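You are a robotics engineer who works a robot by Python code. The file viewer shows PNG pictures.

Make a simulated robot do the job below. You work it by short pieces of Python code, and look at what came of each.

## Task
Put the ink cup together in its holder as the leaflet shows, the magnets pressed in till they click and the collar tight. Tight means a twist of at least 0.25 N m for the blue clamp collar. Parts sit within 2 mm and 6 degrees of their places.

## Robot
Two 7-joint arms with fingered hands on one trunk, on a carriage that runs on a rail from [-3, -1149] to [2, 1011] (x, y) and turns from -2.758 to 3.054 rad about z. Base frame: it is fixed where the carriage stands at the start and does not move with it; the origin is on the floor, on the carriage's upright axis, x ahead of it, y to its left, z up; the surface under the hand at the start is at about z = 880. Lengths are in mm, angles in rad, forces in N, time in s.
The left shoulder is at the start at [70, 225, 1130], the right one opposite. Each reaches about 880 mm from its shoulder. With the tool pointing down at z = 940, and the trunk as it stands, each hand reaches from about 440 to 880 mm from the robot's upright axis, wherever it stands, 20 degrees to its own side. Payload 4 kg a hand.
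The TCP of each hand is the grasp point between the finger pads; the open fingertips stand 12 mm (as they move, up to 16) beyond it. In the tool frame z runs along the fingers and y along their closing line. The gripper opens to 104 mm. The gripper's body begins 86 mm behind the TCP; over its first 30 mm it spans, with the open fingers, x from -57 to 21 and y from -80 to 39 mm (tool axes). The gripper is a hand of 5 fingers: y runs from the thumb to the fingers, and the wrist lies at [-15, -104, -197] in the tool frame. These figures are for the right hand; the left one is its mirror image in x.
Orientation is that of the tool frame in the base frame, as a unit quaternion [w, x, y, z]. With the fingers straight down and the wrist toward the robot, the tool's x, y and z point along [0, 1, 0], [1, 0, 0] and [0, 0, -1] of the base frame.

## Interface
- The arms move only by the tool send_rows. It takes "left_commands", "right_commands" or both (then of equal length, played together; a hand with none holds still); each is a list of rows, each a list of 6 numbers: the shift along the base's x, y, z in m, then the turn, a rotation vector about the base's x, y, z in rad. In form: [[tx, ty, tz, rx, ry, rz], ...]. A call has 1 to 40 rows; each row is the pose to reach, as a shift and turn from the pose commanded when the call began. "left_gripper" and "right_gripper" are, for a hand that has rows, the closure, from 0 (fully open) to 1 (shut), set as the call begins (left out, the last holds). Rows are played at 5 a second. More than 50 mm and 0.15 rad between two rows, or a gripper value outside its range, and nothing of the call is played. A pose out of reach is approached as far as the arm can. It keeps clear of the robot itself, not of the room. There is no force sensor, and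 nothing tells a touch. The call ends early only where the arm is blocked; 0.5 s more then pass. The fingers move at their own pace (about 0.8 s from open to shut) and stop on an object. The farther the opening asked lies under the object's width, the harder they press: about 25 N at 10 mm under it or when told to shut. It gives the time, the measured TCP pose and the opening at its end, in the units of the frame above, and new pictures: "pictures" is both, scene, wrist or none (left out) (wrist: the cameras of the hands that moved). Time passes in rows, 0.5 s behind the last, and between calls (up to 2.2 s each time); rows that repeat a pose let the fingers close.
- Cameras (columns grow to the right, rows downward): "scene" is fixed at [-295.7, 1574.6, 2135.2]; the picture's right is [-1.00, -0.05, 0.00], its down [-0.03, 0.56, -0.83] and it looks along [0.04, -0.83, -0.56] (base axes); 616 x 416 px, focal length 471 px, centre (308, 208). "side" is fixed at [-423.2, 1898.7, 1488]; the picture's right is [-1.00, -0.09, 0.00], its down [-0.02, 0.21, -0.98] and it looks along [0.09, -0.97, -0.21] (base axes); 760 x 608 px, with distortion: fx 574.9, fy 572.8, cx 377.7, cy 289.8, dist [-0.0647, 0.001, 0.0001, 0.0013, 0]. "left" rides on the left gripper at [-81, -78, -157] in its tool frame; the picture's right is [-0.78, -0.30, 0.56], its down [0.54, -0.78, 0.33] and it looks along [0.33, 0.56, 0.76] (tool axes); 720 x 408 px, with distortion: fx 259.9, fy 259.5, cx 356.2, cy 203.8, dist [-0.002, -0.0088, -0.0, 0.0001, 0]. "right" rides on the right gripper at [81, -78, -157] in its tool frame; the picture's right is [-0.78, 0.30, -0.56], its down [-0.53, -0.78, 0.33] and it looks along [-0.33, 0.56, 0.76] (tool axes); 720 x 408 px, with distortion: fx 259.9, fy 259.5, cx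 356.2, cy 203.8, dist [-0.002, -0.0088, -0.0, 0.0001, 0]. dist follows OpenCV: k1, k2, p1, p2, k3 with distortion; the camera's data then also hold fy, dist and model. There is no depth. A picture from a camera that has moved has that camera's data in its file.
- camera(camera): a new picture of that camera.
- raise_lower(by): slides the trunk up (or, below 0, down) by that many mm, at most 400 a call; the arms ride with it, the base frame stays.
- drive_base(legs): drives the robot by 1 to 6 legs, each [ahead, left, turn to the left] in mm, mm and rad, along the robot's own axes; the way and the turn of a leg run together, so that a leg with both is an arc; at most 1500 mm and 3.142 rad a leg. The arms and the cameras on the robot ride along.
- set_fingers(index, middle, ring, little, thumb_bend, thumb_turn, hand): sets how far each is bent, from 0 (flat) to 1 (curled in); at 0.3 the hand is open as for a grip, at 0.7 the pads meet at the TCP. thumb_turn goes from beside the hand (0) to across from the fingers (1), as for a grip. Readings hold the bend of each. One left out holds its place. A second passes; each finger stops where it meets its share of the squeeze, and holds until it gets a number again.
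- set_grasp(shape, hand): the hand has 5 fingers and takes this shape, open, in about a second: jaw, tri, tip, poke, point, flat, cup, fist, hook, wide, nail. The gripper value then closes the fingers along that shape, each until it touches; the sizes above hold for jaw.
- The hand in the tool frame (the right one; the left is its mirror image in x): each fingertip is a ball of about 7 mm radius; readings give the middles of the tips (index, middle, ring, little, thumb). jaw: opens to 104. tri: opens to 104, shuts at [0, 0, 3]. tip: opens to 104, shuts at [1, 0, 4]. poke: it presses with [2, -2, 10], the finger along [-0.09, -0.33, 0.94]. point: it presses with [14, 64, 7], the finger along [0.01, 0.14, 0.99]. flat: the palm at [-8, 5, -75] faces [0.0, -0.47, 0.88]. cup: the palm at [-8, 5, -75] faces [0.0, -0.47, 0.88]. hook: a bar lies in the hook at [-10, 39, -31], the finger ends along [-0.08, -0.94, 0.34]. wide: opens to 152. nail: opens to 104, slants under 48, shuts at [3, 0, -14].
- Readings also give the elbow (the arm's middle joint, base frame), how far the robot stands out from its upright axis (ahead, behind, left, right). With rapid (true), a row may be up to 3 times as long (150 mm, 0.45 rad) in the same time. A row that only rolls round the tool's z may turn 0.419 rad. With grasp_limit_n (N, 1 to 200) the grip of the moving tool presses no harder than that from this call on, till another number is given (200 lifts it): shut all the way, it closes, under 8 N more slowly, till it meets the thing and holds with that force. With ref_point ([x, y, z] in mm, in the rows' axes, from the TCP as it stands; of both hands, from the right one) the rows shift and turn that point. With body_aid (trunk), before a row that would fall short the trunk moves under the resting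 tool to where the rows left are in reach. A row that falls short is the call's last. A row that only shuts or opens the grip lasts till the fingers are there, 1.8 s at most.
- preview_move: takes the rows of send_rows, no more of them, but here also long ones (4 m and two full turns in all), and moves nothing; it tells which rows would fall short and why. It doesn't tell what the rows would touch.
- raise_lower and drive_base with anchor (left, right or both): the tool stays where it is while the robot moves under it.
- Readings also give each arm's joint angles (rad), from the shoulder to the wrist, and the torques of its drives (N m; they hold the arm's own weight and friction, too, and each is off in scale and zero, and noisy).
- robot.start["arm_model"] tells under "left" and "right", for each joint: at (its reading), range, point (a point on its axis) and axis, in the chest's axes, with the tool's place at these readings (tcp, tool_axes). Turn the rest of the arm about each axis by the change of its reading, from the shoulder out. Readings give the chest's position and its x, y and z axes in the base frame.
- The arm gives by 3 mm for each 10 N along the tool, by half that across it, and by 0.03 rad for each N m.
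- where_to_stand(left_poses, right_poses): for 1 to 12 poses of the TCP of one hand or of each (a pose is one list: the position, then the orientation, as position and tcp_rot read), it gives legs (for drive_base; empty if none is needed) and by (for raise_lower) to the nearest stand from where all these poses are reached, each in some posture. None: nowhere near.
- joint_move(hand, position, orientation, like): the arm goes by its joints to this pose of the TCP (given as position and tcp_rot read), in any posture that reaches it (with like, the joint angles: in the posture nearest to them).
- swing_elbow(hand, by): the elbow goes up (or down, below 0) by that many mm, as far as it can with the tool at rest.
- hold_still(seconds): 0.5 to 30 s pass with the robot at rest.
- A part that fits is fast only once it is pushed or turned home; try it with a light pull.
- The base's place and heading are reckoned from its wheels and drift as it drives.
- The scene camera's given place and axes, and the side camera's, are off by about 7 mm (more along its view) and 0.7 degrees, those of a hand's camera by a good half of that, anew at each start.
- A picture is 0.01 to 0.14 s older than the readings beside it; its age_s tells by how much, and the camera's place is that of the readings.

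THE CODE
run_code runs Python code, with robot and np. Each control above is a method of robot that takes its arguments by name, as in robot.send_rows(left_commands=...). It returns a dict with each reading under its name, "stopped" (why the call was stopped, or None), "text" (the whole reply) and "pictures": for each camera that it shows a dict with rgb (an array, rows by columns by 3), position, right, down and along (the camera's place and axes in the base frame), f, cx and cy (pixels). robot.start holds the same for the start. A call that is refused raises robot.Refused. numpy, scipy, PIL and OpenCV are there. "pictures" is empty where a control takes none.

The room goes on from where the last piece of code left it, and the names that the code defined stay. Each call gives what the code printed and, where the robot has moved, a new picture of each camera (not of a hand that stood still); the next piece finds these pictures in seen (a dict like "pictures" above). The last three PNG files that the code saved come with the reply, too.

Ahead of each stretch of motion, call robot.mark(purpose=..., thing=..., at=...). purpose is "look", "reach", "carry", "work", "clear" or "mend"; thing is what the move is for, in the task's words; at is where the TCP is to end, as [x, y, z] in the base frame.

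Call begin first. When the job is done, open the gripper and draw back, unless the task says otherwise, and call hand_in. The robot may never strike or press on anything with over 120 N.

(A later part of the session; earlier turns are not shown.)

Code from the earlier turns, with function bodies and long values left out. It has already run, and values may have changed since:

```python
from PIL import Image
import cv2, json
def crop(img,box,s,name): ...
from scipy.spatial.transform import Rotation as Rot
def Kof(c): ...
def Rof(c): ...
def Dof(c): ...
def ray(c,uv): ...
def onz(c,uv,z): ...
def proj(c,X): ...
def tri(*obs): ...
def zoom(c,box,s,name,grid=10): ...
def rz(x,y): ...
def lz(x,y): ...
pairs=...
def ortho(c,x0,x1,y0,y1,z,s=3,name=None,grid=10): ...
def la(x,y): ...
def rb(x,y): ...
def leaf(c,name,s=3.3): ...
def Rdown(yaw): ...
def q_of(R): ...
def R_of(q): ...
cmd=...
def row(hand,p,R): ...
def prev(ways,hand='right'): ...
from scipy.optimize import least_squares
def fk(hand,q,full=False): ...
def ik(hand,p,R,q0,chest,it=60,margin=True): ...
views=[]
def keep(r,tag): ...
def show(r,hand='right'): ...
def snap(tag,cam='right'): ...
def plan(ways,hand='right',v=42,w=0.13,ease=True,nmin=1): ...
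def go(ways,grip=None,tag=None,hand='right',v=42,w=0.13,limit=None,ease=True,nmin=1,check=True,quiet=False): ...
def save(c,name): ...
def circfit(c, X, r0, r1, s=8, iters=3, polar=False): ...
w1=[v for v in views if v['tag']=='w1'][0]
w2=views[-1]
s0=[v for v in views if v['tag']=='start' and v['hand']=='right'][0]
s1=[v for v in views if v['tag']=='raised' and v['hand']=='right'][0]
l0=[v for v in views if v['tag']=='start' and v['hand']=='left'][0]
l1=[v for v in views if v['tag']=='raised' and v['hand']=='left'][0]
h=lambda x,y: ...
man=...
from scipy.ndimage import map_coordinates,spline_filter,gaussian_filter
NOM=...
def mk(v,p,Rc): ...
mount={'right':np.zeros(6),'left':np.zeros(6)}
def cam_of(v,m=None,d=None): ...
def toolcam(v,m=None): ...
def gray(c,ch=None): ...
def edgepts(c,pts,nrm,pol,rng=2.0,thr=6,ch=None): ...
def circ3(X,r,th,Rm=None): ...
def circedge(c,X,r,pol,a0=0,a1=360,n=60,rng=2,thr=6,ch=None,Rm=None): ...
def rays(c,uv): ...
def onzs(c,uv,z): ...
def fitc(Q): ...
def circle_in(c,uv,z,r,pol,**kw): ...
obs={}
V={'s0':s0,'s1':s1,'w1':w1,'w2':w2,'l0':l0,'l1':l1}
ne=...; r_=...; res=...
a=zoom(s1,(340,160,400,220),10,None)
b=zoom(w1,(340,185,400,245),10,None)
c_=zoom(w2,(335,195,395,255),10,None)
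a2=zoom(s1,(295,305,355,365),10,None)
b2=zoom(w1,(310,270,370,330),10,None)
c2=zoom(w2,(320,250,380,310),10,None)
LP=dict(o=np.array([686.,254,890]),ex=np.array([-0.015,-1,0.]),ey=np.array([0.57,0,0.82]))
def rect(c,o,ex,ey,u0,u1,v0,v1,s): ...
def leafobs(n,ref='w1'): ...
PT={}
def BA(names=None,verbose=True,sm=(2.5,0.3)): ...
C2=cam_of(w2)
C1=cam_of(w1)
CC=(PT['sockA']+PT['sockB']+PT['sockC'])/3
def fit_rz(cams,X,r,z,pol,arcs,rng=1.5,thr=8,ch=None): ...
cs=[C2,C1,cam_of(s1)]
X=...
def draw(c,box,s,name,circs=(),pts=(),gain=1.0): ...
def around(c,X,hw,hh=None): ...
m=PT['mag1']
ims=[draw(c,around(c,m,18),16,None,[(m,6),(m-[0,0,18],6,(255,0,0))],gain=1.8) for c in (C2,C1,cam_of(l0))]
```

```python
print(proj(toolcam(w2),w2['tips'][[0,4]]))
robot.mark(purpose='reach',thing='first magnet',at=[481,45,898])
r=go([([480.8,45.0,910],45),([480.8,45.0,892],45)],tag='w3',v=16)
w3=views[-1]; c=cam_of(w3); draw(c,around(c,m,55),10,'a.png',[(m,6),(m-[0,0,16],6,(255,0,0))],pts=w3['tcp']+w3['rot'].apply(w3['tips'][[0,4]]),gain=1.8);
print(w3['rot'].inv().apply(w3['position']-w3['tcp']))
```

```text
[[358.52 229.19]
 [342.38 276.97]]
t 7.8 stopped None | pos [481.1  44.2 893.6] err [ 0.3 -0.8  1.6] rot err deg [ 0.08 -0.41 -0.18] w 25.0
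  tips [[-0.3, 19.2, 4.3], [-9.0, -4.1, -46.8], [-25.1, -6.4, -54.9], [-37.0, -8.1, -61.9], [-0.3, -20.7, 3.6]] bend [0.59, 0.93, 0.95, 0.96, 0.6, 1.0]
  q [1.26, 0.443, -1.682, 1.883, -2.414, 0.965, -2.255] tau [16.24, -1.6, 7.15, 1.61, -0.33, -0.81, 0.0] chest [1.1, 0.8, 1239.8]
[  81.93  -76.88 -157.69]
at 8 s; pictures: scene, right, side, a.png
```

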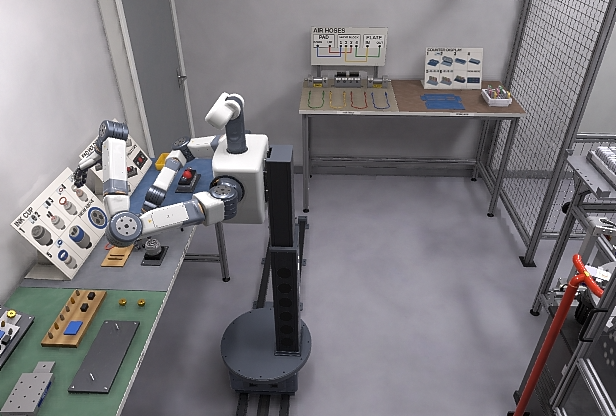

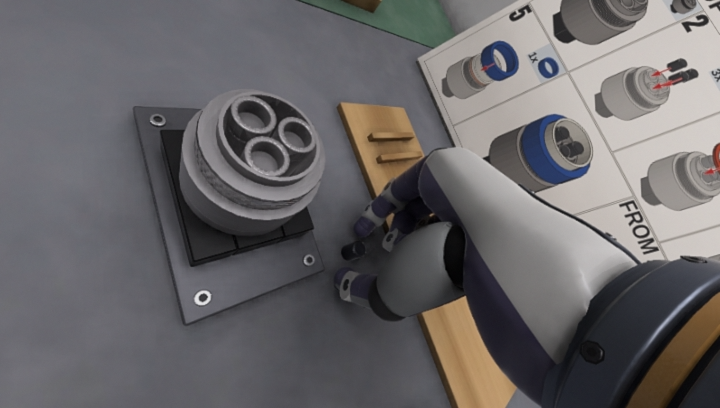

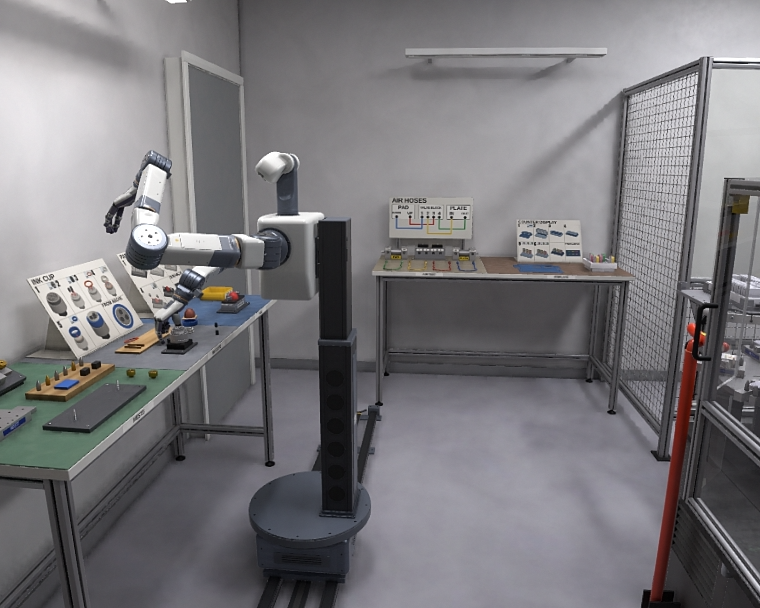

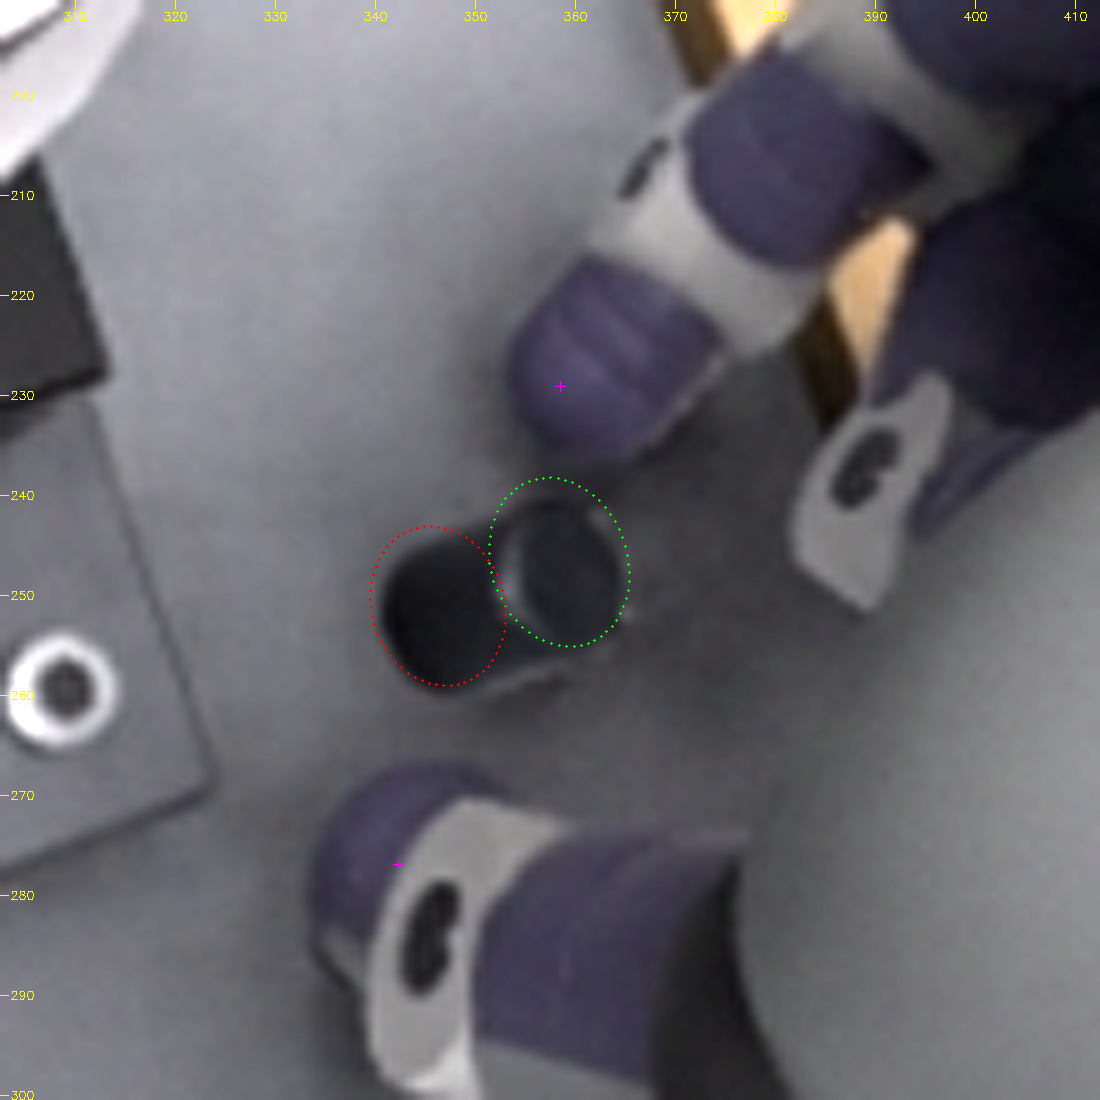

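```python
def addview(n,v,socks='ABC',scrs='1234',leaf=True):
    V[n]=v; c=cam_of(v)
    for k in ['scr'+s for s in scrs]+['sock'+s for s in socks]:
        X=PT[k]; uv=proj(c,X)[0]
        if not(8<uv[0]<712 and 8<uv[1]<400): continue
        try:
            if k[1]=='c': Xn,r_,res,ne=circle_in(c,uv,X[2],3.55,-1,rng=2.0); ok=abs(r_-3.55)<0.25 and res<0.2 and ne>45
            else: Xn,r_,res,ne=circle_in(c,uv,X[2],8.4,-1,rng=2.0,thr=15); ok=abs(r_-8.35)<0.3 and res<0.2 and ne>35
        except Exception as e: continue
        print(' ',n,k,Xn-X,round(r_,2),round(res,2),ne,ok)
        if ok: obs[n,k]=proj(c,Xn)[0]
    if leaf: print('  leaf',leafobs(n))
addview('w3',w3,scrs='234')
import inspect
ZP={'mag1':(898.4,0.5)}
def BA(names=None,verbose=True,sm=(2.5,0.3)):
    names=names or list(V)
    from collections import Counter
    cnt=Counter(k for (n,k) in obs if n in names and n!='s1'); keys=[k for k in cnt if cnt[k]>=2]
    X0=np.array([tri(*[(cam_of(V[n]),obs[n,k]) for n in names if (n,k) in obs])[0] for k in keys])
    idx={n:[i for i,k in enumerate(keys) if (n,k) in obs] for n in names}; O={n:np.array([obs[n,keys[i]] for i in idx[n]]).reshape(-1,2) for n in names}
    sig={n:np.array([0.3 if keys[i][0] in 'Lm' else 0.15 for i in idx[n]])[:,None] for n in names}
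    nv=len(names)
    def vres(i,n,m,Di,X):
        v=V[n]; c=cam_of(v,m,Di); r=[]
        if len(idx[n]): r.append(((proj(c,X[idx[n]])-O[n])/sig[n]).ravel())
        r.append(Di/[.45,.45,.45,.1,.1,.1])
        c0=cam_of(v,np.zeros(6),Di); r.append((c0['position']-v['position'])/1.0); r.append(np.degrees(Rot.from_matrix(Rof(c0).T@Rof(v)).as_rotvec())/0.2)
        return np.concatenate(r)
    def extra(X):
        r=[]
        for pre in('scr','sock'):
            z=np.array([X[i,2] for i,k in enumerate(keys) if k.startswith(pre)]); r.append((z-z.mean())/0.1)
        for k,(z,s) in ZP.items(): r.append([(X[keys.index(k),2]-z)/s])
        return np.concatenate(r)
    def f(x):
        m={'right':x[:6],'left':x[6:12]}; D=x[12:12+6*nv].reshape(nv,6); X=x[12+6*nv:].reshape(-1,3)
        return np.concatenate([x[:12]/np.tile([sm[0]]*3+[sm[1]]*3,2)]+[vres(i,n,m[V[n]['hand']],D[i],X) for i,n in enumerate(names)]+[extra(X)])
    x0=np.r_[mount['right'],mount['left'],np.concatenate([V[n].get('d',np.zeros(6)) for n in names]),X0.ravel()]
    N=len(f(x0)); Sp=np.zeros((N,len(x0)),bool); Sp[:12,:12]=np.eye(12); a=12; b=12+6*nv
    for i,n in enumerate(names):
        L_=2*len(idx[n])+12; mo=0 if V[n]['hand']=='right' else 6
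        Sp[a:a+L_,mo:mo+6]=1; Sp[a:a+L_,12+6*i:18+6*i]=1
        for j,k in enumerate(idx[n]): Sp[a+2*j:a+2*j+2,b+3*k:b+3*k+3]=1
        a+=L_
    for k,kk in enumerate(keys):
        if kk[0]!='L': Sp[a:,b+3*k+2]=1
    from scipy.optimize._numdiff import approx_derivative,group_columns
    from scipy.sparse import csr_matrix
    Sp=csr_matrix(Sp); gr=group_columns(Sp)
    o=least_squares(f,x0,jac=lambda x:approx_derivative(f,x,method='2-point',abs_step=1e-4,sparsity=(Sp,gr)).toarray(),loss='soft_l1',f_scale=1.5,max_nfev=30)
    x=o.x; mount['right']=x[:6]; mount['left']=x[6:12]
    cov=np.linalg.pinv(o.jac.T@o.jac); sd=np.sqrt(np.diag(cov))
    for i,n in enumerate(names): V[n]['d']=x[12+6*i:18+6*i]
    for i,k in enumerate(keys): PT[k]=x[b+3*i:b+3*i+3]
    if verbose:
        print('rms',round(np.sqrt(np.mean(o.fun**2)),2),'mountR',x[:6],'sd',sd[:6])
        for n in names[-5:]: print(n,V[n]['d'],len(idx[n]),'px',np.round(np.median(np.abs(proj(cam_of(V[n]),[PT[keys[i]] for i in idx[n]])-O[n])),2) if len(idx[n]) else '')
        for i,k in enumerate(keys):
            if k[0]!='L' and k[:3]!='scr': print(k,PT[k],sd[b+3*i:b+3*i+3])
BA()
def magcurve(X,ax=np.array([0,0,1.]),r=6,H=16,ch=1.0):
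    ax=ax/np.linalg.norm(ax); e1=np.cross(ax,[0.3,1,0.01]); e1/=np.linalg.norm(e1); Rm=np.c_[e1,np.cross(ax,e1),ax]
    th=np.linspace(0,2*np.pi,48,endpoint=False)
    return np.vstack([circ3(X-ax*dz,rr,th,Rm) for dz,rr in((0,r-ch),(ch,r),(H-ch,r),(H,r-ch))])
def hullpts(c,Q,step=0.7):
    from scipy.spatial import ConvexHull
    uv=proj(c,Q); hv=uv[ConvexHull(uv).vertices]; hv=np.vstack([hv,hv[:1]]); s=np.r_[0,np.cumsum(np.linalg.norm(np.diff(hv,axis=0),axis=1))]
    t=np.arange(0,s[-1],step); p=np.c_[np.interp(t,s,hv[:,0]),np.interp(t,s,hv[:,1])]; tg=np.roll(p,-1,0)-np.roll(p,1,0); n=np.c_[tg[:,1],-tg[:,0]]; n/=np.linalg.norm(n,axis=1)[:,None]
    return p,n
def hulldist(c,Q,e):
    from scipy.spatial import ConvexHull
    eq=ConvexHull(proj(c,Q)).equations; return (e@eq[:,:2].T+eq[:,2]).max(1)
def fitmag(c,X,rng=2.0,thr=4):
    X=np.array(X,float)
    for it in range(4):
        p,n=hullpts(c,magcurve(X)); e=edgepts(c,p,n,1,rng,thr)
        o=least_squares(lambda d:hulldist(c,magcurve(X+[d[0],d[1],0]),e),[0,0],loss='soft_l1',f_scale=0.25,diff_step=None); X=X+[o.x[0],o.x[1],0]
    return X,np.median(o.fun).round(2),np.median(np.abs(o.fun)).round(2),len(e),len(p)
def drawmag(c,X,name=None,hw=22,s=16,gain=1.8,ax=np.array([0,0,1.]),**kw):
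    box=around(c,X-ax*8,hw); im=draw(c,box,s,None,gain=gain,**kw); p,n=hullpts(c,magcurve(X,ax))
    for u in (np.vstack([p,proj(c,magcurve(X,ax)[:48:2])])-box[:2]+.5)*s: cv2.circle(im,(int(u[0]),int(u[1])),1,(0,255,0),-1)
    if name: Image.fromarray(im).save(name)
    return im
ims=[]
for n in('w1','w2','w3'):
    c=cam_of(V[n]); o=fitmag(c,PT['mag1']); print(n,o); ims.append(drawmag(c,o[0],s=12))
Image.fromarray(np.hstack(ims)).save('a.png')
def totool(v,X):
    d=v.get('d',np.zeros(6)); Rt=Rot.from_rotvec(np.radians(d[3:]))*v['rot']; return Rt.inv().apply(np.array(X)-(v['tcp']+d[:3]))
print('magnet top in tool',totool(w3,o[0]))
```

```text
w3 scr2 [-0.99 -0.98  0.  ] 3.53 0.12 60 True
  w3 scr3 [-1.11 -0.94  0.  ] 3.47 0.04 60 True
  w3 scr4 [-1.08 -0.76  0.  ] 3.58 0.09 60 True
  w3 sockA [-0.74 -0.48  0.  ] 8.47 0.05 50 True
  w3 sockB [-0.93 -0.57  0.  ] 8.43 0.06 56 True
  w3 sockC [-0.94 -0.38  0.  ] 8.52 0.04 50 True
  leaf 17
rms 0.38 mountR [-2.9   0.28  4.13  0.15  0.03  0.22] sd [0.94 0.91 1.   0.11 0.1  0.22]
w1 [-0.03 -0.45 -0.02  0.02  0.06 -0.02] 39 px 0.04
w2 [-0.63 -0.15 -0.09  0.03 -0.12  0.01] 25 px 0.05
l0 [-0.15 -0.1   0.03 -0.02 -0.02  0.02] 32 px 0.04
l1 [ 0.16  0.1  -0.06  0.01  0.01  0.01] 31 px 0.04
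w3 [ 0.63  0.61 -0.31  0.07  0.05  0.02] 6 px 0.04
sockA [425.56  97.97 959.19] [0.94 1.01 0.94]
sockB [410.08  89.02 959.16] [0.92 0.99 0.94]
sockC [410.08 106.94 959.22] [0.93 0.99 0.94]
mag1 [480.7   43.99 898.5 ] [1.03 1.15 0.5 ]
w1 (array([481.14,  43.83, 898.5 ]), np.float64(-0.03), np.float64(0.12), 58, 58)
w2 (array([480.99,  43.82, 898.5 ]), np.float64(-0.16), np.float64(0.19), 78, 78)
w3 (array([481.37,  43.93, 898.5 ]), np.float64(-0.42), np.float64(0.42), 99, 101)
magnet top in tool [-0.39 -0.84 -5.22]
at 8 s; pictures: a.png
```

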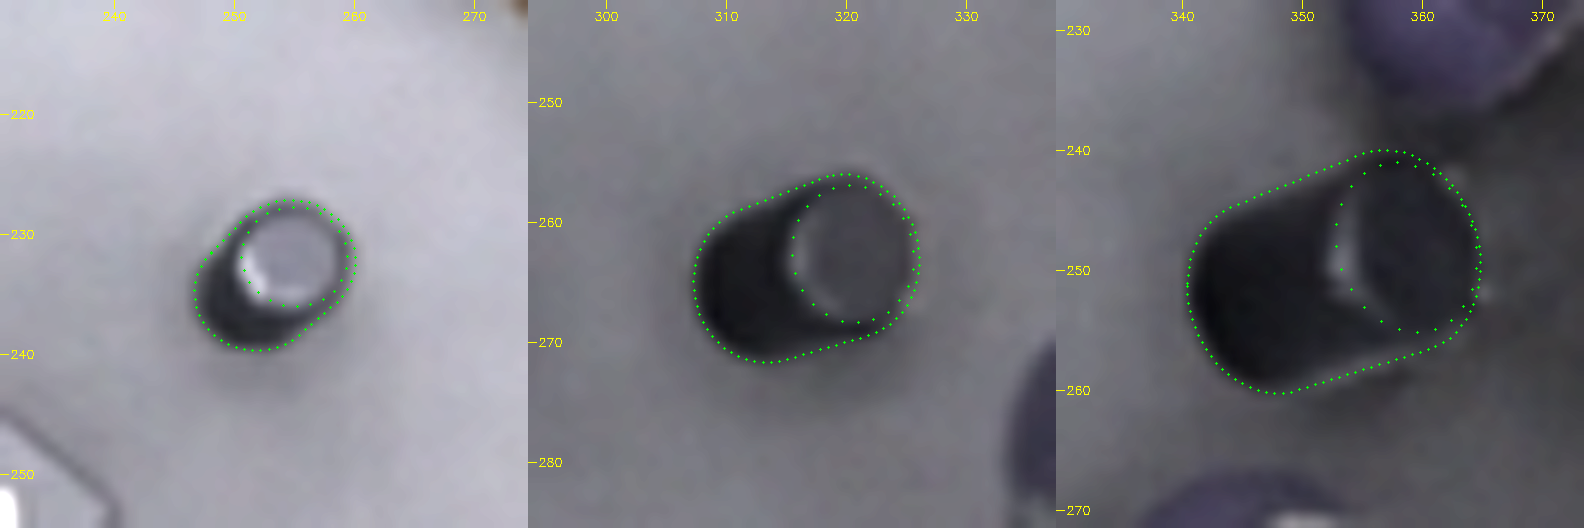

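```python
r=go([([480.7,44.6,898.4],45)])
r=go([([480.7,44.6,898.4],45)],grip=1.0,limit=10,tag='g1')
g1=views[-1]; c=cam_of(g1); drawmag(c,np.array([481.1,43.9,898.5]),'a.png',hw=35,pts=g1['tcp']+g1['rot'].apply(g1['tips'][[0,4]]));
```

```text
t 8.4 stopped None | pos [481.2  44.  898.6] err [ 0.5 -0.6  0.2] rot err deg [ 0.12 -0.3  -0.28] w 25.1
  tips [[-0.3, 19.2, 4.3], [-9.0, -4.1, -46.8], [-25.1, -6.4, -54.9], [-37.0, -8.1, -61.9], [-0.3, -20.7, 3.6]] bend [0.59, 0.93, 0.95, 0.96, 0.6, 1.0]
  q [1.269, 0.447, -1.677, 1.895, -2.402, 0.976, -2.253] tau [17.99, -1.59, 8.88, 2.59, -0.3, -0.75, -0.01] chest [1.1, 0.8, 1239.7]
t 9.9 stopped None | pos [481.4  44.  898.6] err [ 0.7 -0.6  0.2] rot err deg [ 0.02 -0.26 -0.28] w 6.5
  tips [[1.1, 9.0, 5.2], [-9.3, -4.3, -53.2], [-24.4, -6.6, -60.1], [-35.3, -7.8, -66.9], [-0.1, -12.3, 2.7]] bend [0.67, 0.97, 0.98, 1.0, 0.66, 1.0]
  q [1.269, 0.447, -1.677, 1.895, -2.402, 0.976, -2.255] tau [17.59, -2.17, 8.46, 2.67, -0.41, -0.81, 0.01] chest [1.2, 0.8, 1239.8]
at 10 s; pictures: scene, right, side, a.png
```

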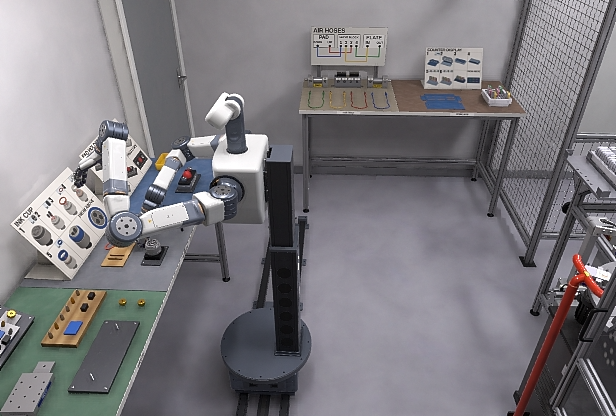

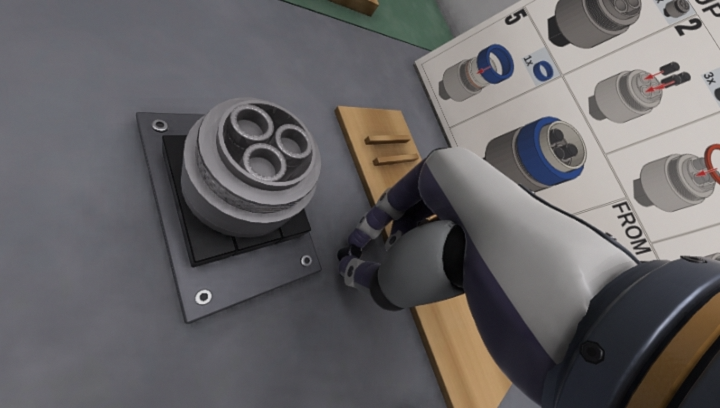

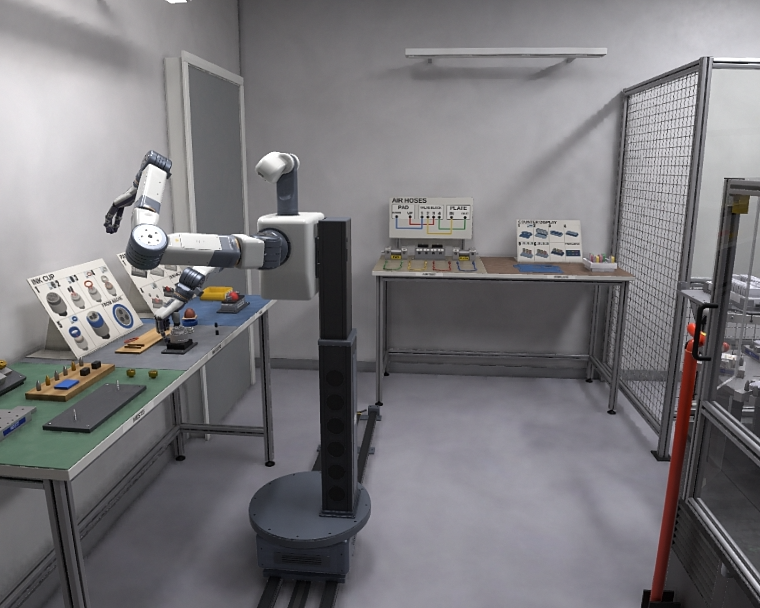

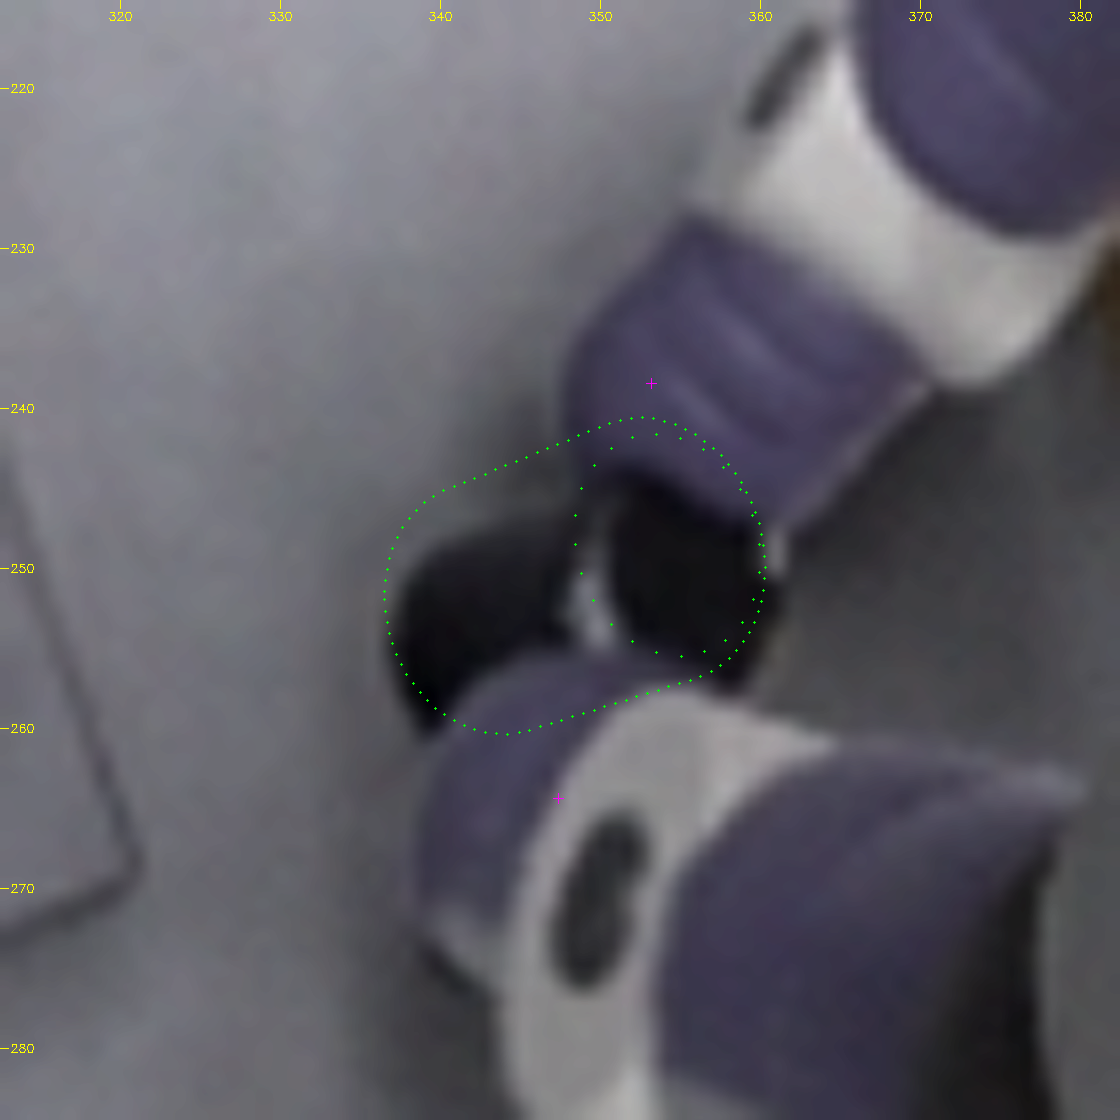

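```python
robot.mark(purpose='carry',thing='first magnet',at=[426,98,971])
A=PT['sockA']
r=go([([480.7,44.6,935],45),([466,59,990],45),([432,93,993],45),([A[0]+0.8,A[1]+1.2,981],45)],tag='h1',v=30)
h1=views[-1]; c=cam_of(h1); 
def world(v,Xt):
    d=v.get('d',np.zeros(6)); Rt=Rot.from_rotvec(np.radians(d[3:]))*v['rot']; return v['tcp']+d[:3]+Rt.apply(Xt)
drawmag(c,world(h1,[0.3,-1.8,0]),'a.png',hw=45,s=13,circs=[(PT['sock'+k],6.4,(255,0,0)) for k in 'ABC']);
```

```text
t 11.8 stopped None | pos [425.9  98.4 979.9] err [-0.46 -0.77 -1.1 ] rot err deg [ 0.04  0.11 -0.28] w 6.5
  tips [[1.1, 9.0, 5.2], [-8.1, -2.6, -59.0], [-24.0, -5.2, -64.9], [-37.3, -6.1, -70.0], [-0.1, -12.3, 2.7]] bend [0.67, 1.0, 1.0, 1.0, 0.66, 1.0]
  q [1.403, 0.295, -1.604, 2.03, -2.3, 1.215, -2.084] tau [17.65, -2.2, 8.94, 0.72, -0.47, -0.83, -0.02] chest [1.4, 0.4, 1239.8]
at 12 s; pictures: scene, right, side, a.png
```

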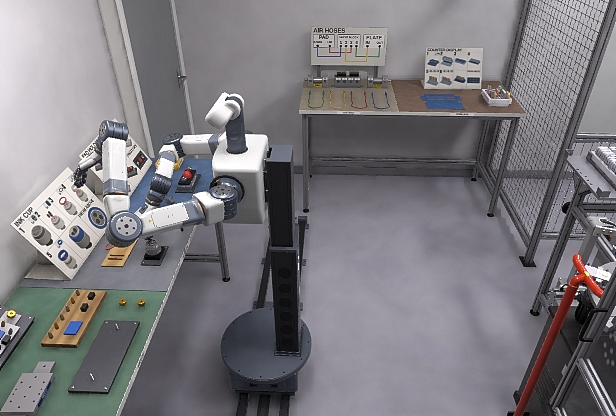

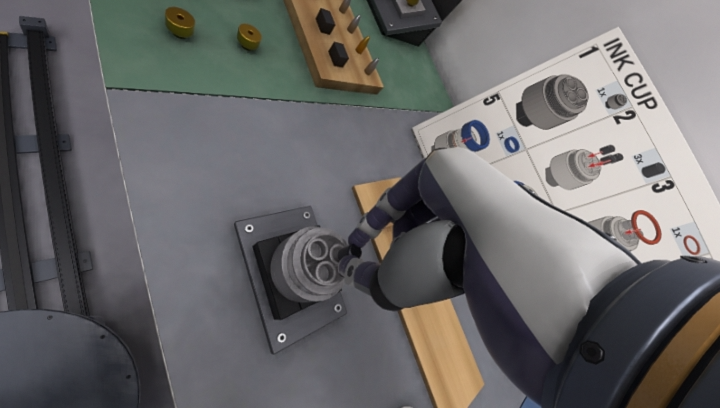

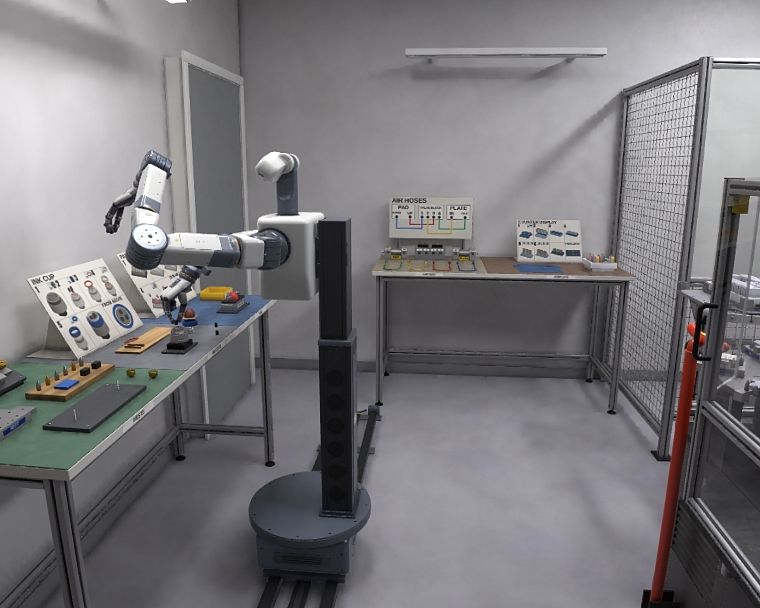

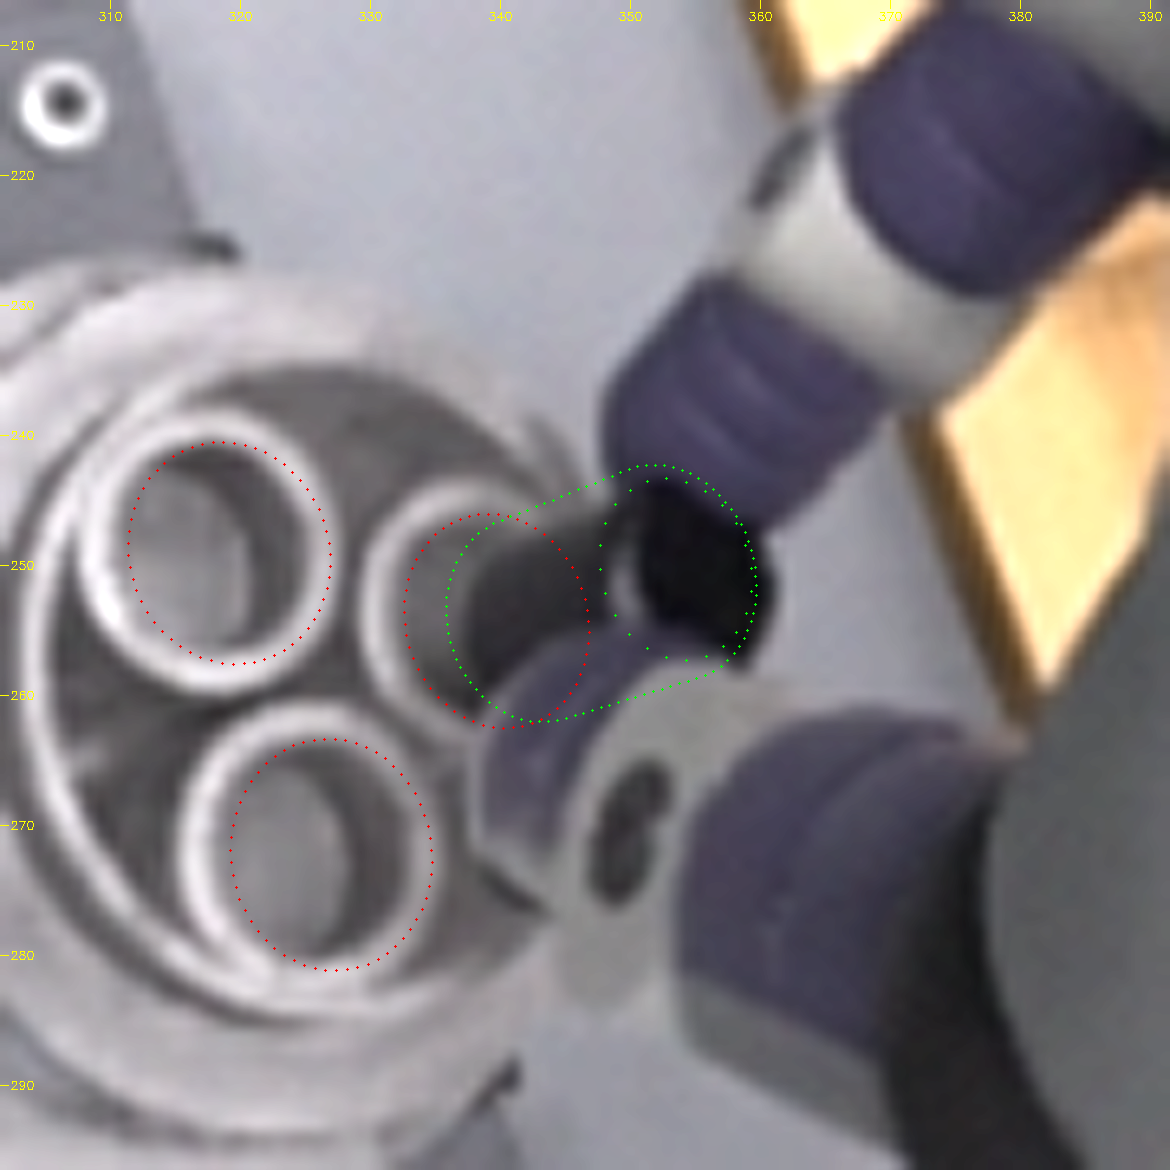

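```python
addview('g1',g1,scrs='234'); addview('h1',h1,socks='BC',scrs='134'); BA()
ZT=882.4
def fitmag2(c,X,sel,rng=2.0,thr=3,r=5.8,free_ax=False,ax=np.array([0,0,1.])):
    X=np.array(X,float); ax=np.array(ax,float)
    for it in range(4):
        p,n=hullpts(c,magcurve(X,ax,r=r),0.5); k=sel(p); e=edgepts(c,p[k],n[k],1,rng,thr)
        def f(d):
            a=ax+([d[2],d[3],0] if free_ax else 0)
            return np.r_[hulldist(c,magcurve(X+[d[0],d[1],0],a,r=r),e),(np.array(a[:2])*5 if free_ax else [])]
        o=least_squares(f,np.zeros(4 if free_ax else 2),loss='soft_l1',f_scale=0.25); X=X+[o.x[0],o.x[1],0]
        if free_ax: ax=ax+[o.x[2],o.x[3],0]
    return X,ax,np.median(o.fun).round(2),np.median(np.abs(o.fun)).round(2),len(e),e
sel=lambda p:((p[:,0]<346)&(p[:,1]<258.5))|((p[:,0]>358)&(p[:,1]>249.5)&(p[:,1]<256))
ims=[]
zt=totool(g1,[481,44,898.4])[2]
for v in (g1,h1):
    c=cam_of(v)
    for fa in (False,True):
        o=fitmag2(c,world(v,[-0.5,-2,zt]),sel,free_ax=fa); bt=o[0]-o[1]/np.linalg.norm(o[1])*16
        print(v['tag'],o[:5],'tool top',totool(v,o[0]),'bottom',bt,totool(v,bt))
    ims.append(drawmag(c,o[0],ax=o[1],s=18,gain=2.2))
Image.fromarray(np.hstack(ims)).save('a.png')
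```

```text
g1 scr2 [ 0.39 -0.41  0.  ] 3.51 0.08 60 True
  g1 scr3 [ 0.62 -0.29  0.  ] 3.45 0.04 60 True
  g1 scr4 [ 0.77 -0.63  0.  ] 3.55 0.07 60 True
  g1 sockA [ 0.52 -0.53  0.  ] 8.33 0.05 52 True
  g1 sockB [ 0.55 -0.38  0.  ] 8.3 0.07 55 True
  g1 sockC [ 0.61 -0.55  0.  ] 8.37 0.06 52 True
  leaf 17
  h1 scr1 [-0.72  0.28  0.  ] 3.72 0.08 60 True
  h1 scr3 [-0.47  1.08  0.  ] 3.49 0.07 60 True
  h1 scr4 [-0.31  0.52  0.  ] 3.49 0.09 60 True
  h1 sockB [-1.22  0.54  0.  ] 8.32 0.09 54 True
  h1 sockC [-1.17  0.76  0.  ] 8.32 0.09 57 True
  leaf 12
rms 0.43 mountR [-2.93 -0.16  3.81  0.12 -0.02  0.25] sd [0.85 0.81 0.98 0.09 0.09 0.19]
l0 [-0.13 -0.13  0.01 -0.03 -0.03  0.02] 32 px 0.05
l1 [ 0.14  0.14 -0.03  0.01  0.01  0.01] 31 px 0.04
w3 [ 0.71  0.68 -0.67  0.06  0.03 -0.  ] 6 px 0.03
g1 [-0.56  0.52  0.01  0.05 -0.04  0.08] 13 px 0.02
h1 [ 0.2  -0.42  1.16 -0.06  0.13  0.04] 12 px 0.03
sockA [425.56  97.8  958.99] [0.86 0.94 0.92]
sockB [410.02  88.85 958.97] [0.84 0.91 0.92]
sockC [410.07 106.82 958.97] [0.86 0.92 0.92]
mag1 [480.73  43.66 898.49] [0.94 1.08 0.5 ]
g1 (array([480.13,  41.84, 898.39]), array([0., 0., 1.]), np.float64(0.11), np.float64(0.13), 49) tool top [-1.41 -2.39  0.21] bottom [480.13  41.84 882.39] [-1.36 -2.46 16.21]
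g1 (array([480.87,  41.75, 898.39]), array([ 0.08, -0.  ,  1.  ]), np.float64(-0.01), np.float64(0.08), 48) tool top [-1.99 -1.93  0.21] bottom [479.59  41.82 882.44] [-0.99 -2.86 16.15]
h1 (array([425.58,  95.26, 980.86]), array([0., 0., 1.]), np.float64(0.16), np.float64(0.19), 48) tool top [-1.56 -2.28  0.21] bottom [425.58  95.26 964.86] [-1.61 -2.23 16.21]
h1 (array([426.72,  95.93, 980.86]), array([0.12, 0.06, 1.  ]), np.float64(0.03), np.float64(0.1), 49) tool top [-1.89 -1.    0.2 ] bottom [424.8   94.96 965.  ] [-1.27 -3.   16.06]
at 12 s; pictures: a.png
```

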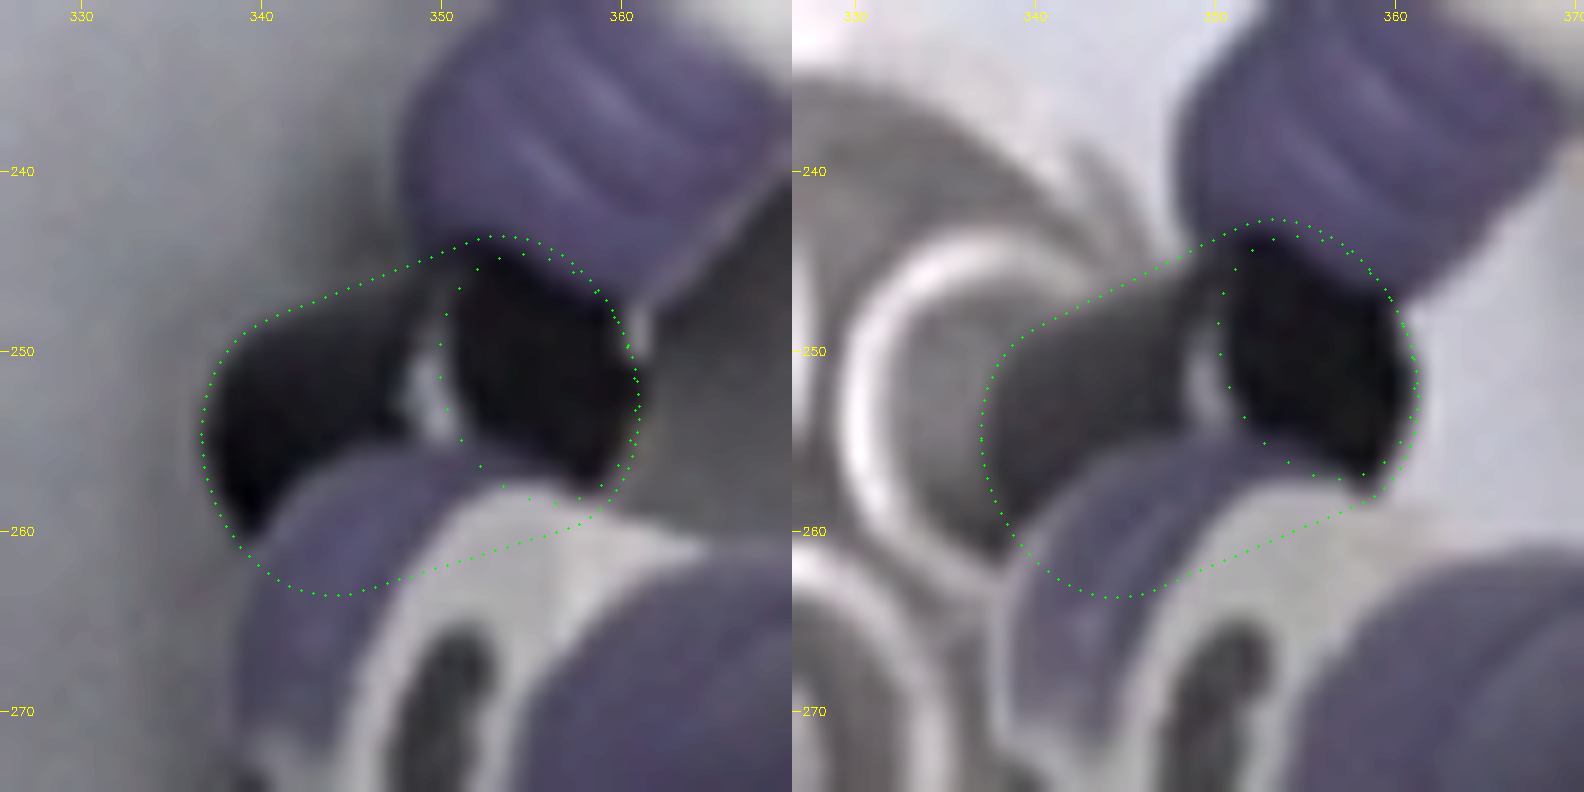

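```python
def pose(v):
    d=v.get('d',np.zeros(6)); return v['tcp']+d[:3],Rot.from_rotvec(np.radians(d[3:]))*v['rot']
def shift_to(v,Xnow,Xgoal,rv=(0,0,0)):
    # commanded pose that takes the tool-borne point Xnow (seen in view v, at the present command) to Xgoal
    p,R=cmd['right']; dR=Rot.from_rotvec(rv); pa,_=pose(v)
    return p+(np.array(Xgoal)-dR.apply(np.array(Xnow)-pa)-pa), dR*R
A=PT['sockA']
p,R=shift_to(h1,[425.05,95.05,964.95],A+[0,0,1.0],(0.05,-0.055,0)); print(p)
r=go([(p,R)],tag='h2',nmin=2); h2=views[-1]
addview('h2',h2,socks='BC',scrs='134'); BA()
c=cam_of(h2); ims=[]
for fa in (False,True):
    o=fitmag2(c,world(h2,[-1.5,-1.5,zt]),sel,free_ax=fa); bt=o[0]-o[1]/np.linalg.norm(o[1])*16
    print(o[:5],'tool top',totool(h2,o[0]),'bottom',bt,totool(h2,bt)); ims.append(drawmag(c,o[0],ax=o[1],s=18,gain=2.2,circs=[(PT['sockA'],6.4,(255,0,0))]))
Image.fromarray(np.hstack(ims)).save('a.png')
```

```text
[425.98 101.11 976.2 ]
t 12.6 stopped None | pos [425.3  99.5 976.8] err [-0.68 -1.61  0.6 ] rot err deg [-0.17  0.06 -0.18] w 6.5
  tips [[1.1, 9.0, 5.2], [-8.1, -2.6, -59.0], [-24.0, -5.2, -64.9], [-37.3, -6.1, -70.0], [-0.1, -12.3, 2.7]] bend [0.67, 1.0, 1.0, 1.0, 0.66, 1.0]
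  q [1.372, 0.314, -1.623, 2.072, -2.421, 1.196, -2.035] tau [16.42, -2.24, 8.27, 1.45, -0.66, -0.77, 0.04] chest [1.2, 0.5, 1239.8]
  h2 scr1 [0.04 0.18 0.  ] 3.96 0.12 60 False
  h2 scr3 [0.03 0.02 0.  ] 3.55 0.11 60 True
  h2 scr4 [-0.04  0.27  0.  ] 3.49 0.08 60 True
  h2 sockB [-0.26 -0.86  0.  ] 8.83 0.17 45 False
  h2 sockC [-0.31 -0.01  0.  ] 8.39 0.06 55 True
  leaf 12
rms 0.44 mountR [-3.08 -0.08  3.83  0.12 -0.01  0.23] sd [0.84 0.79 0.96 0.09 0.09 0.18]
l1 [ 0.14  0.13 -0.02  0.01  0.01  0.01] 31 px 0.04
w3 [ 0.67  0.71 -0.69  0.07  0.02  0.  ] 6 px 0.03
g1 [-0.6   0.56 -0.02  0.06 -0.04  0.1 ] 13 px 0.02
h1 [ 0.08 -0.41  1.24 -0.05  0.1   0.08] 12 px 0.03
h2 [ 0.07 -0.08  0.02 -0.03  0.06 -0.07] 6 px 0.05
sockA [425.65  97.82 958.93] [0.84 0.94 0.91]
sockB [410.1   88.86 958.9 ] [0.82 0.9  0.91]
sockC [410.14 106.83 958.91] [0.84 0.92 0.91]
mag1 [480.82  43.71 898.47] [0.92 1.07 0.49]
(array([425.83,  97.4 , 976.51]), array([0., 0., 1.]), np.float64(0.07), np.float64(0.16), 31) tool top [-1.76 -1.12  0.24] bottom [425.83  97.4  960.51] [-1.69 -2.24 16.2 ]
(array([427.13,  96.92, 976.51]), array([ 0.47, -0.02,  1.  ]), np.float64(0.15), np.float64(0.18), 50) tool top [-3.02 -0.54  0.28] bottom [420.32  97.16 962.04] [ 2.02 -6.21 14.37]
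at 13 s; pictures: scene, right, side, a.png
```

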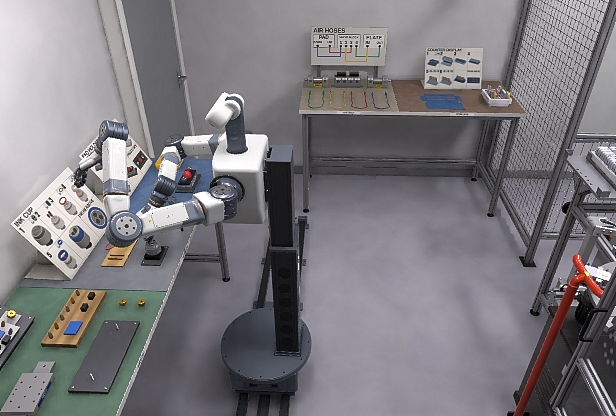

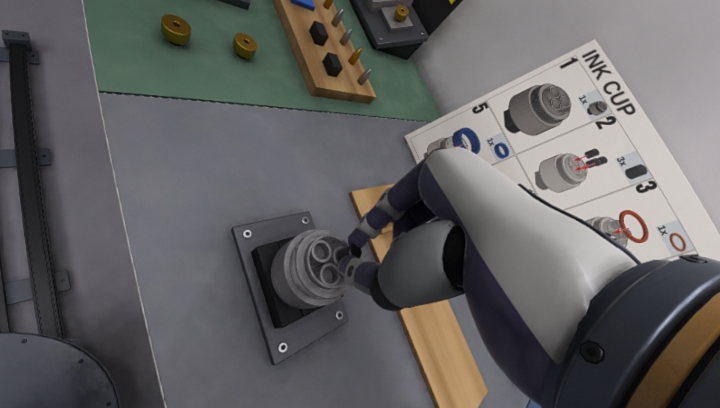

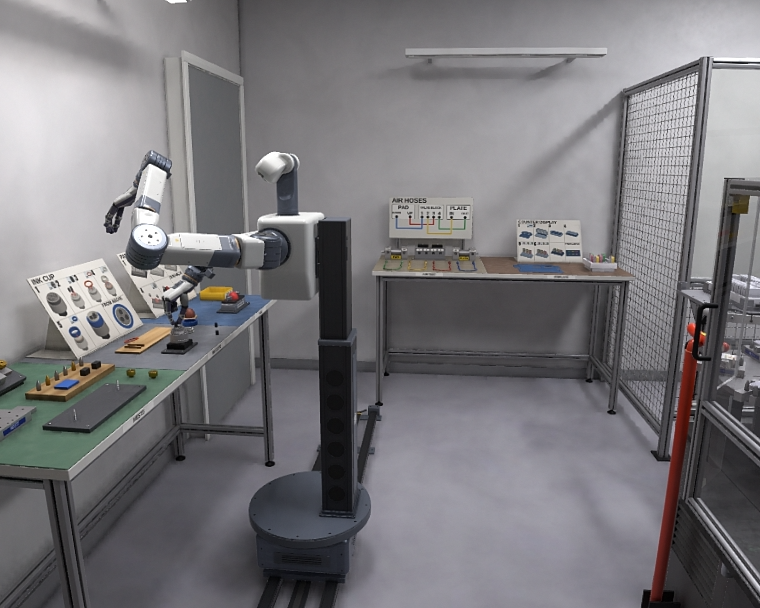

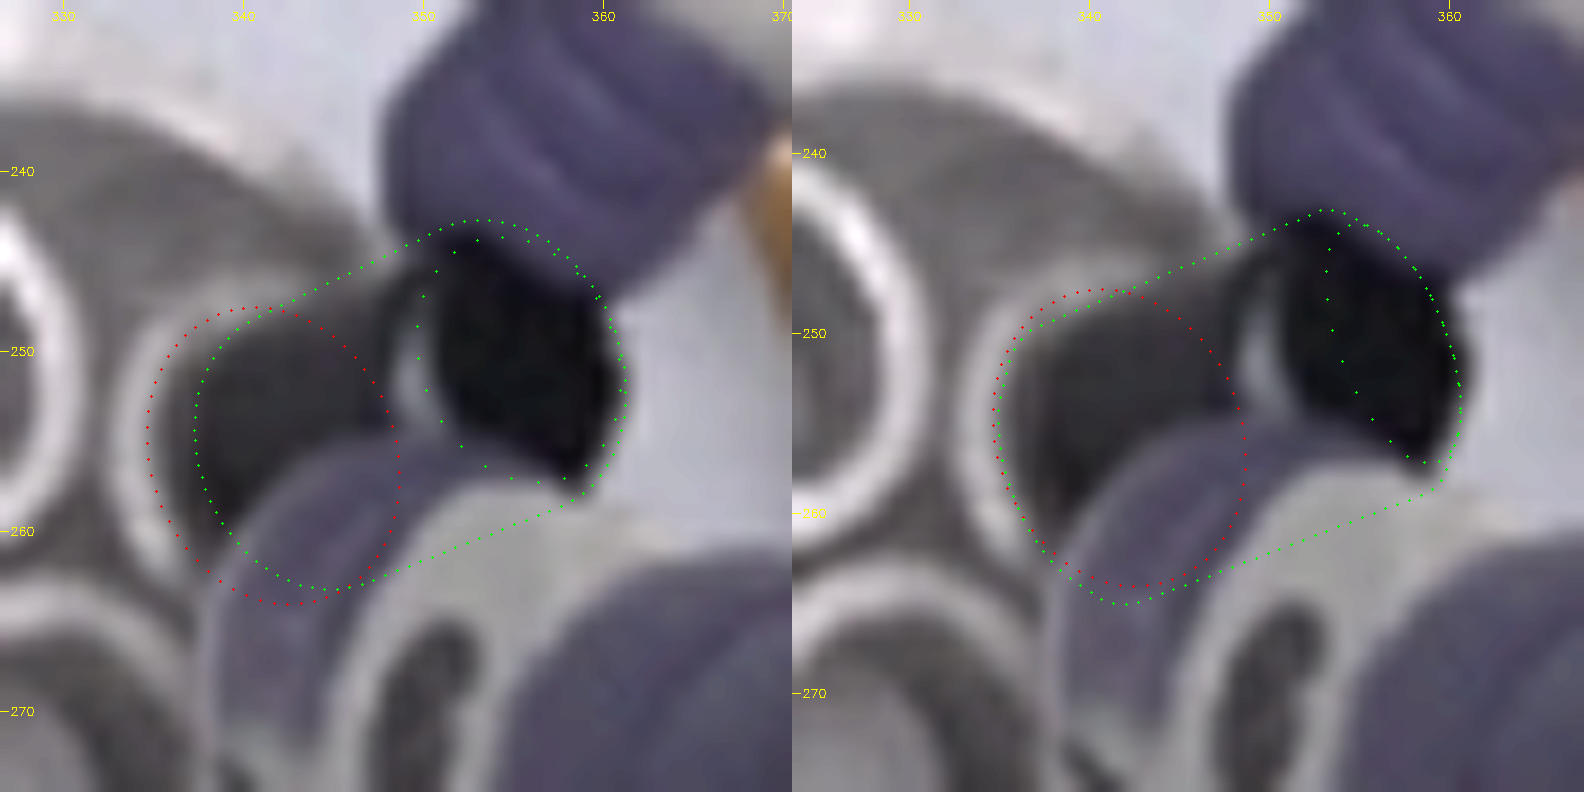

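```python
p,R=cmd['right']
r=go([(p+[0.2,0.6,-1],R),(p+[0.2,0.6,-6],R)],tag='i1',v=3,ease=False); i1=views[-1]
def quickpose(v,socks='',scrs='134',leaf=True,n=None):
    # pose of a view from the fixed points (points and mounting held)
    n=n or v['tag']; V[n]=v
    for it in range(2):
        c=cam_of(v); ks=[]
        for k in ['scr'+s for s in scrs]+['sock'+s for s in socks]:
            X=PT[k]; uv=proj(c,X)[0]; obs.pop((n,k),None)
            if not(8<uv[0]<712 and 8<uv[1]<400): continue
            try:
                if k[1]=='c': Xn,r_,res,ne=circle_in(c,uv,X[2],3.55,-1,rng=2.0 if it==0 else 1); ok=abs(r_-3.55)<0.25 and res<0.2 and ne>45
                else: Xn,r_,res,ne=circle_in(c,uv,X[2],8.35,-1,rng=2.0 if it==0 else 1,thr=15); ok=abs(r_-8.35)<0.25 and res<0.15 and ne>35
            except Exception: continue
            if ok: obs[n,k]=proj(c,Xn)[0]
        if leaf and it==0: leafobs(n)
        ks=[k for (m_,k) in obs if m_==n and k in PT]; O=np.array([obs[n,k] for k in ks]).reshape(-1,2); Xs=np.array([PT[k] for k in ks]).reshape(-1,3); sg=np.array([0.3 if k[0] in 'Lm' else 0.15 for k in ks])[:,None]
        def f(d):
            c=cam_of(v,None,d); c0=cam_of(v,np.zeros(6),d)
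            return np.r_[((proj(c,Xs)-O)/sg).ravel() if ks else [],d/[.5,.5,.5,.12,.12,.12],(c0['position']-v['position'])/1.0,np.degrees(Rot.from_matrix(Rof(c0).T@Rof(v)).as_rotvec())/0.2]
        o=least_squares(f,v.get('d',np.zeros(6)),loss='soft_l1',f_scale=1.5); v['d']=o.x
    print('pose',n,pose(v)[0],'d',o.x,[k for k in ks if k[0]!='L'],len(ks),'rms',np.sqrt(np.mean(o.fun**2)).round(2)); return cam_of(v)
c=quickpose(i1,'BC')
top=world(i1,[-1.76,-1.12,0.24]); print('expected top',top)
drawmag(c,top,'a.png',s=18,hw=30,gain=2.2,circs=[(PT['sockA'],6.4,(255,0,0))]);
```

```text
t 13.4 stopped None | pos [426.  100.7 972.4] err [-0.18 -1.01  2.2 ] rot err deg [-0.07  0.02 -0.18] w 6.6
  tips [[1.1, 9.0, 5.2], [-8.1, -2.6, -59.0], [-24.0, -5.2, -64.9], [-37.3, -6.1, -70.0], [-0.1, -12.3, 2.7]] bend [0.67, 1.0, 1.0, 1.0, 0.66, 1.0]
  q [1.365, 0.312, -1.628, 2.063, -2.431, 1.187, -2.037] tau [14.94, -2.08, 6.09, 1.45, -0.1, -0.78, 0.05] chest [1.0, 0.6, 1239.9]
pose i1 [426.38 100.73 972.8 ] d [ 0.38  0.03  0.4  -0.05 -0.01 -0.01] ['scr3', 'scr4', 'sockC'] 6 rms 0.62
expected top [426.84  98.71 972.49]
at 13 s; pictures: scene, right, side, a.png
```

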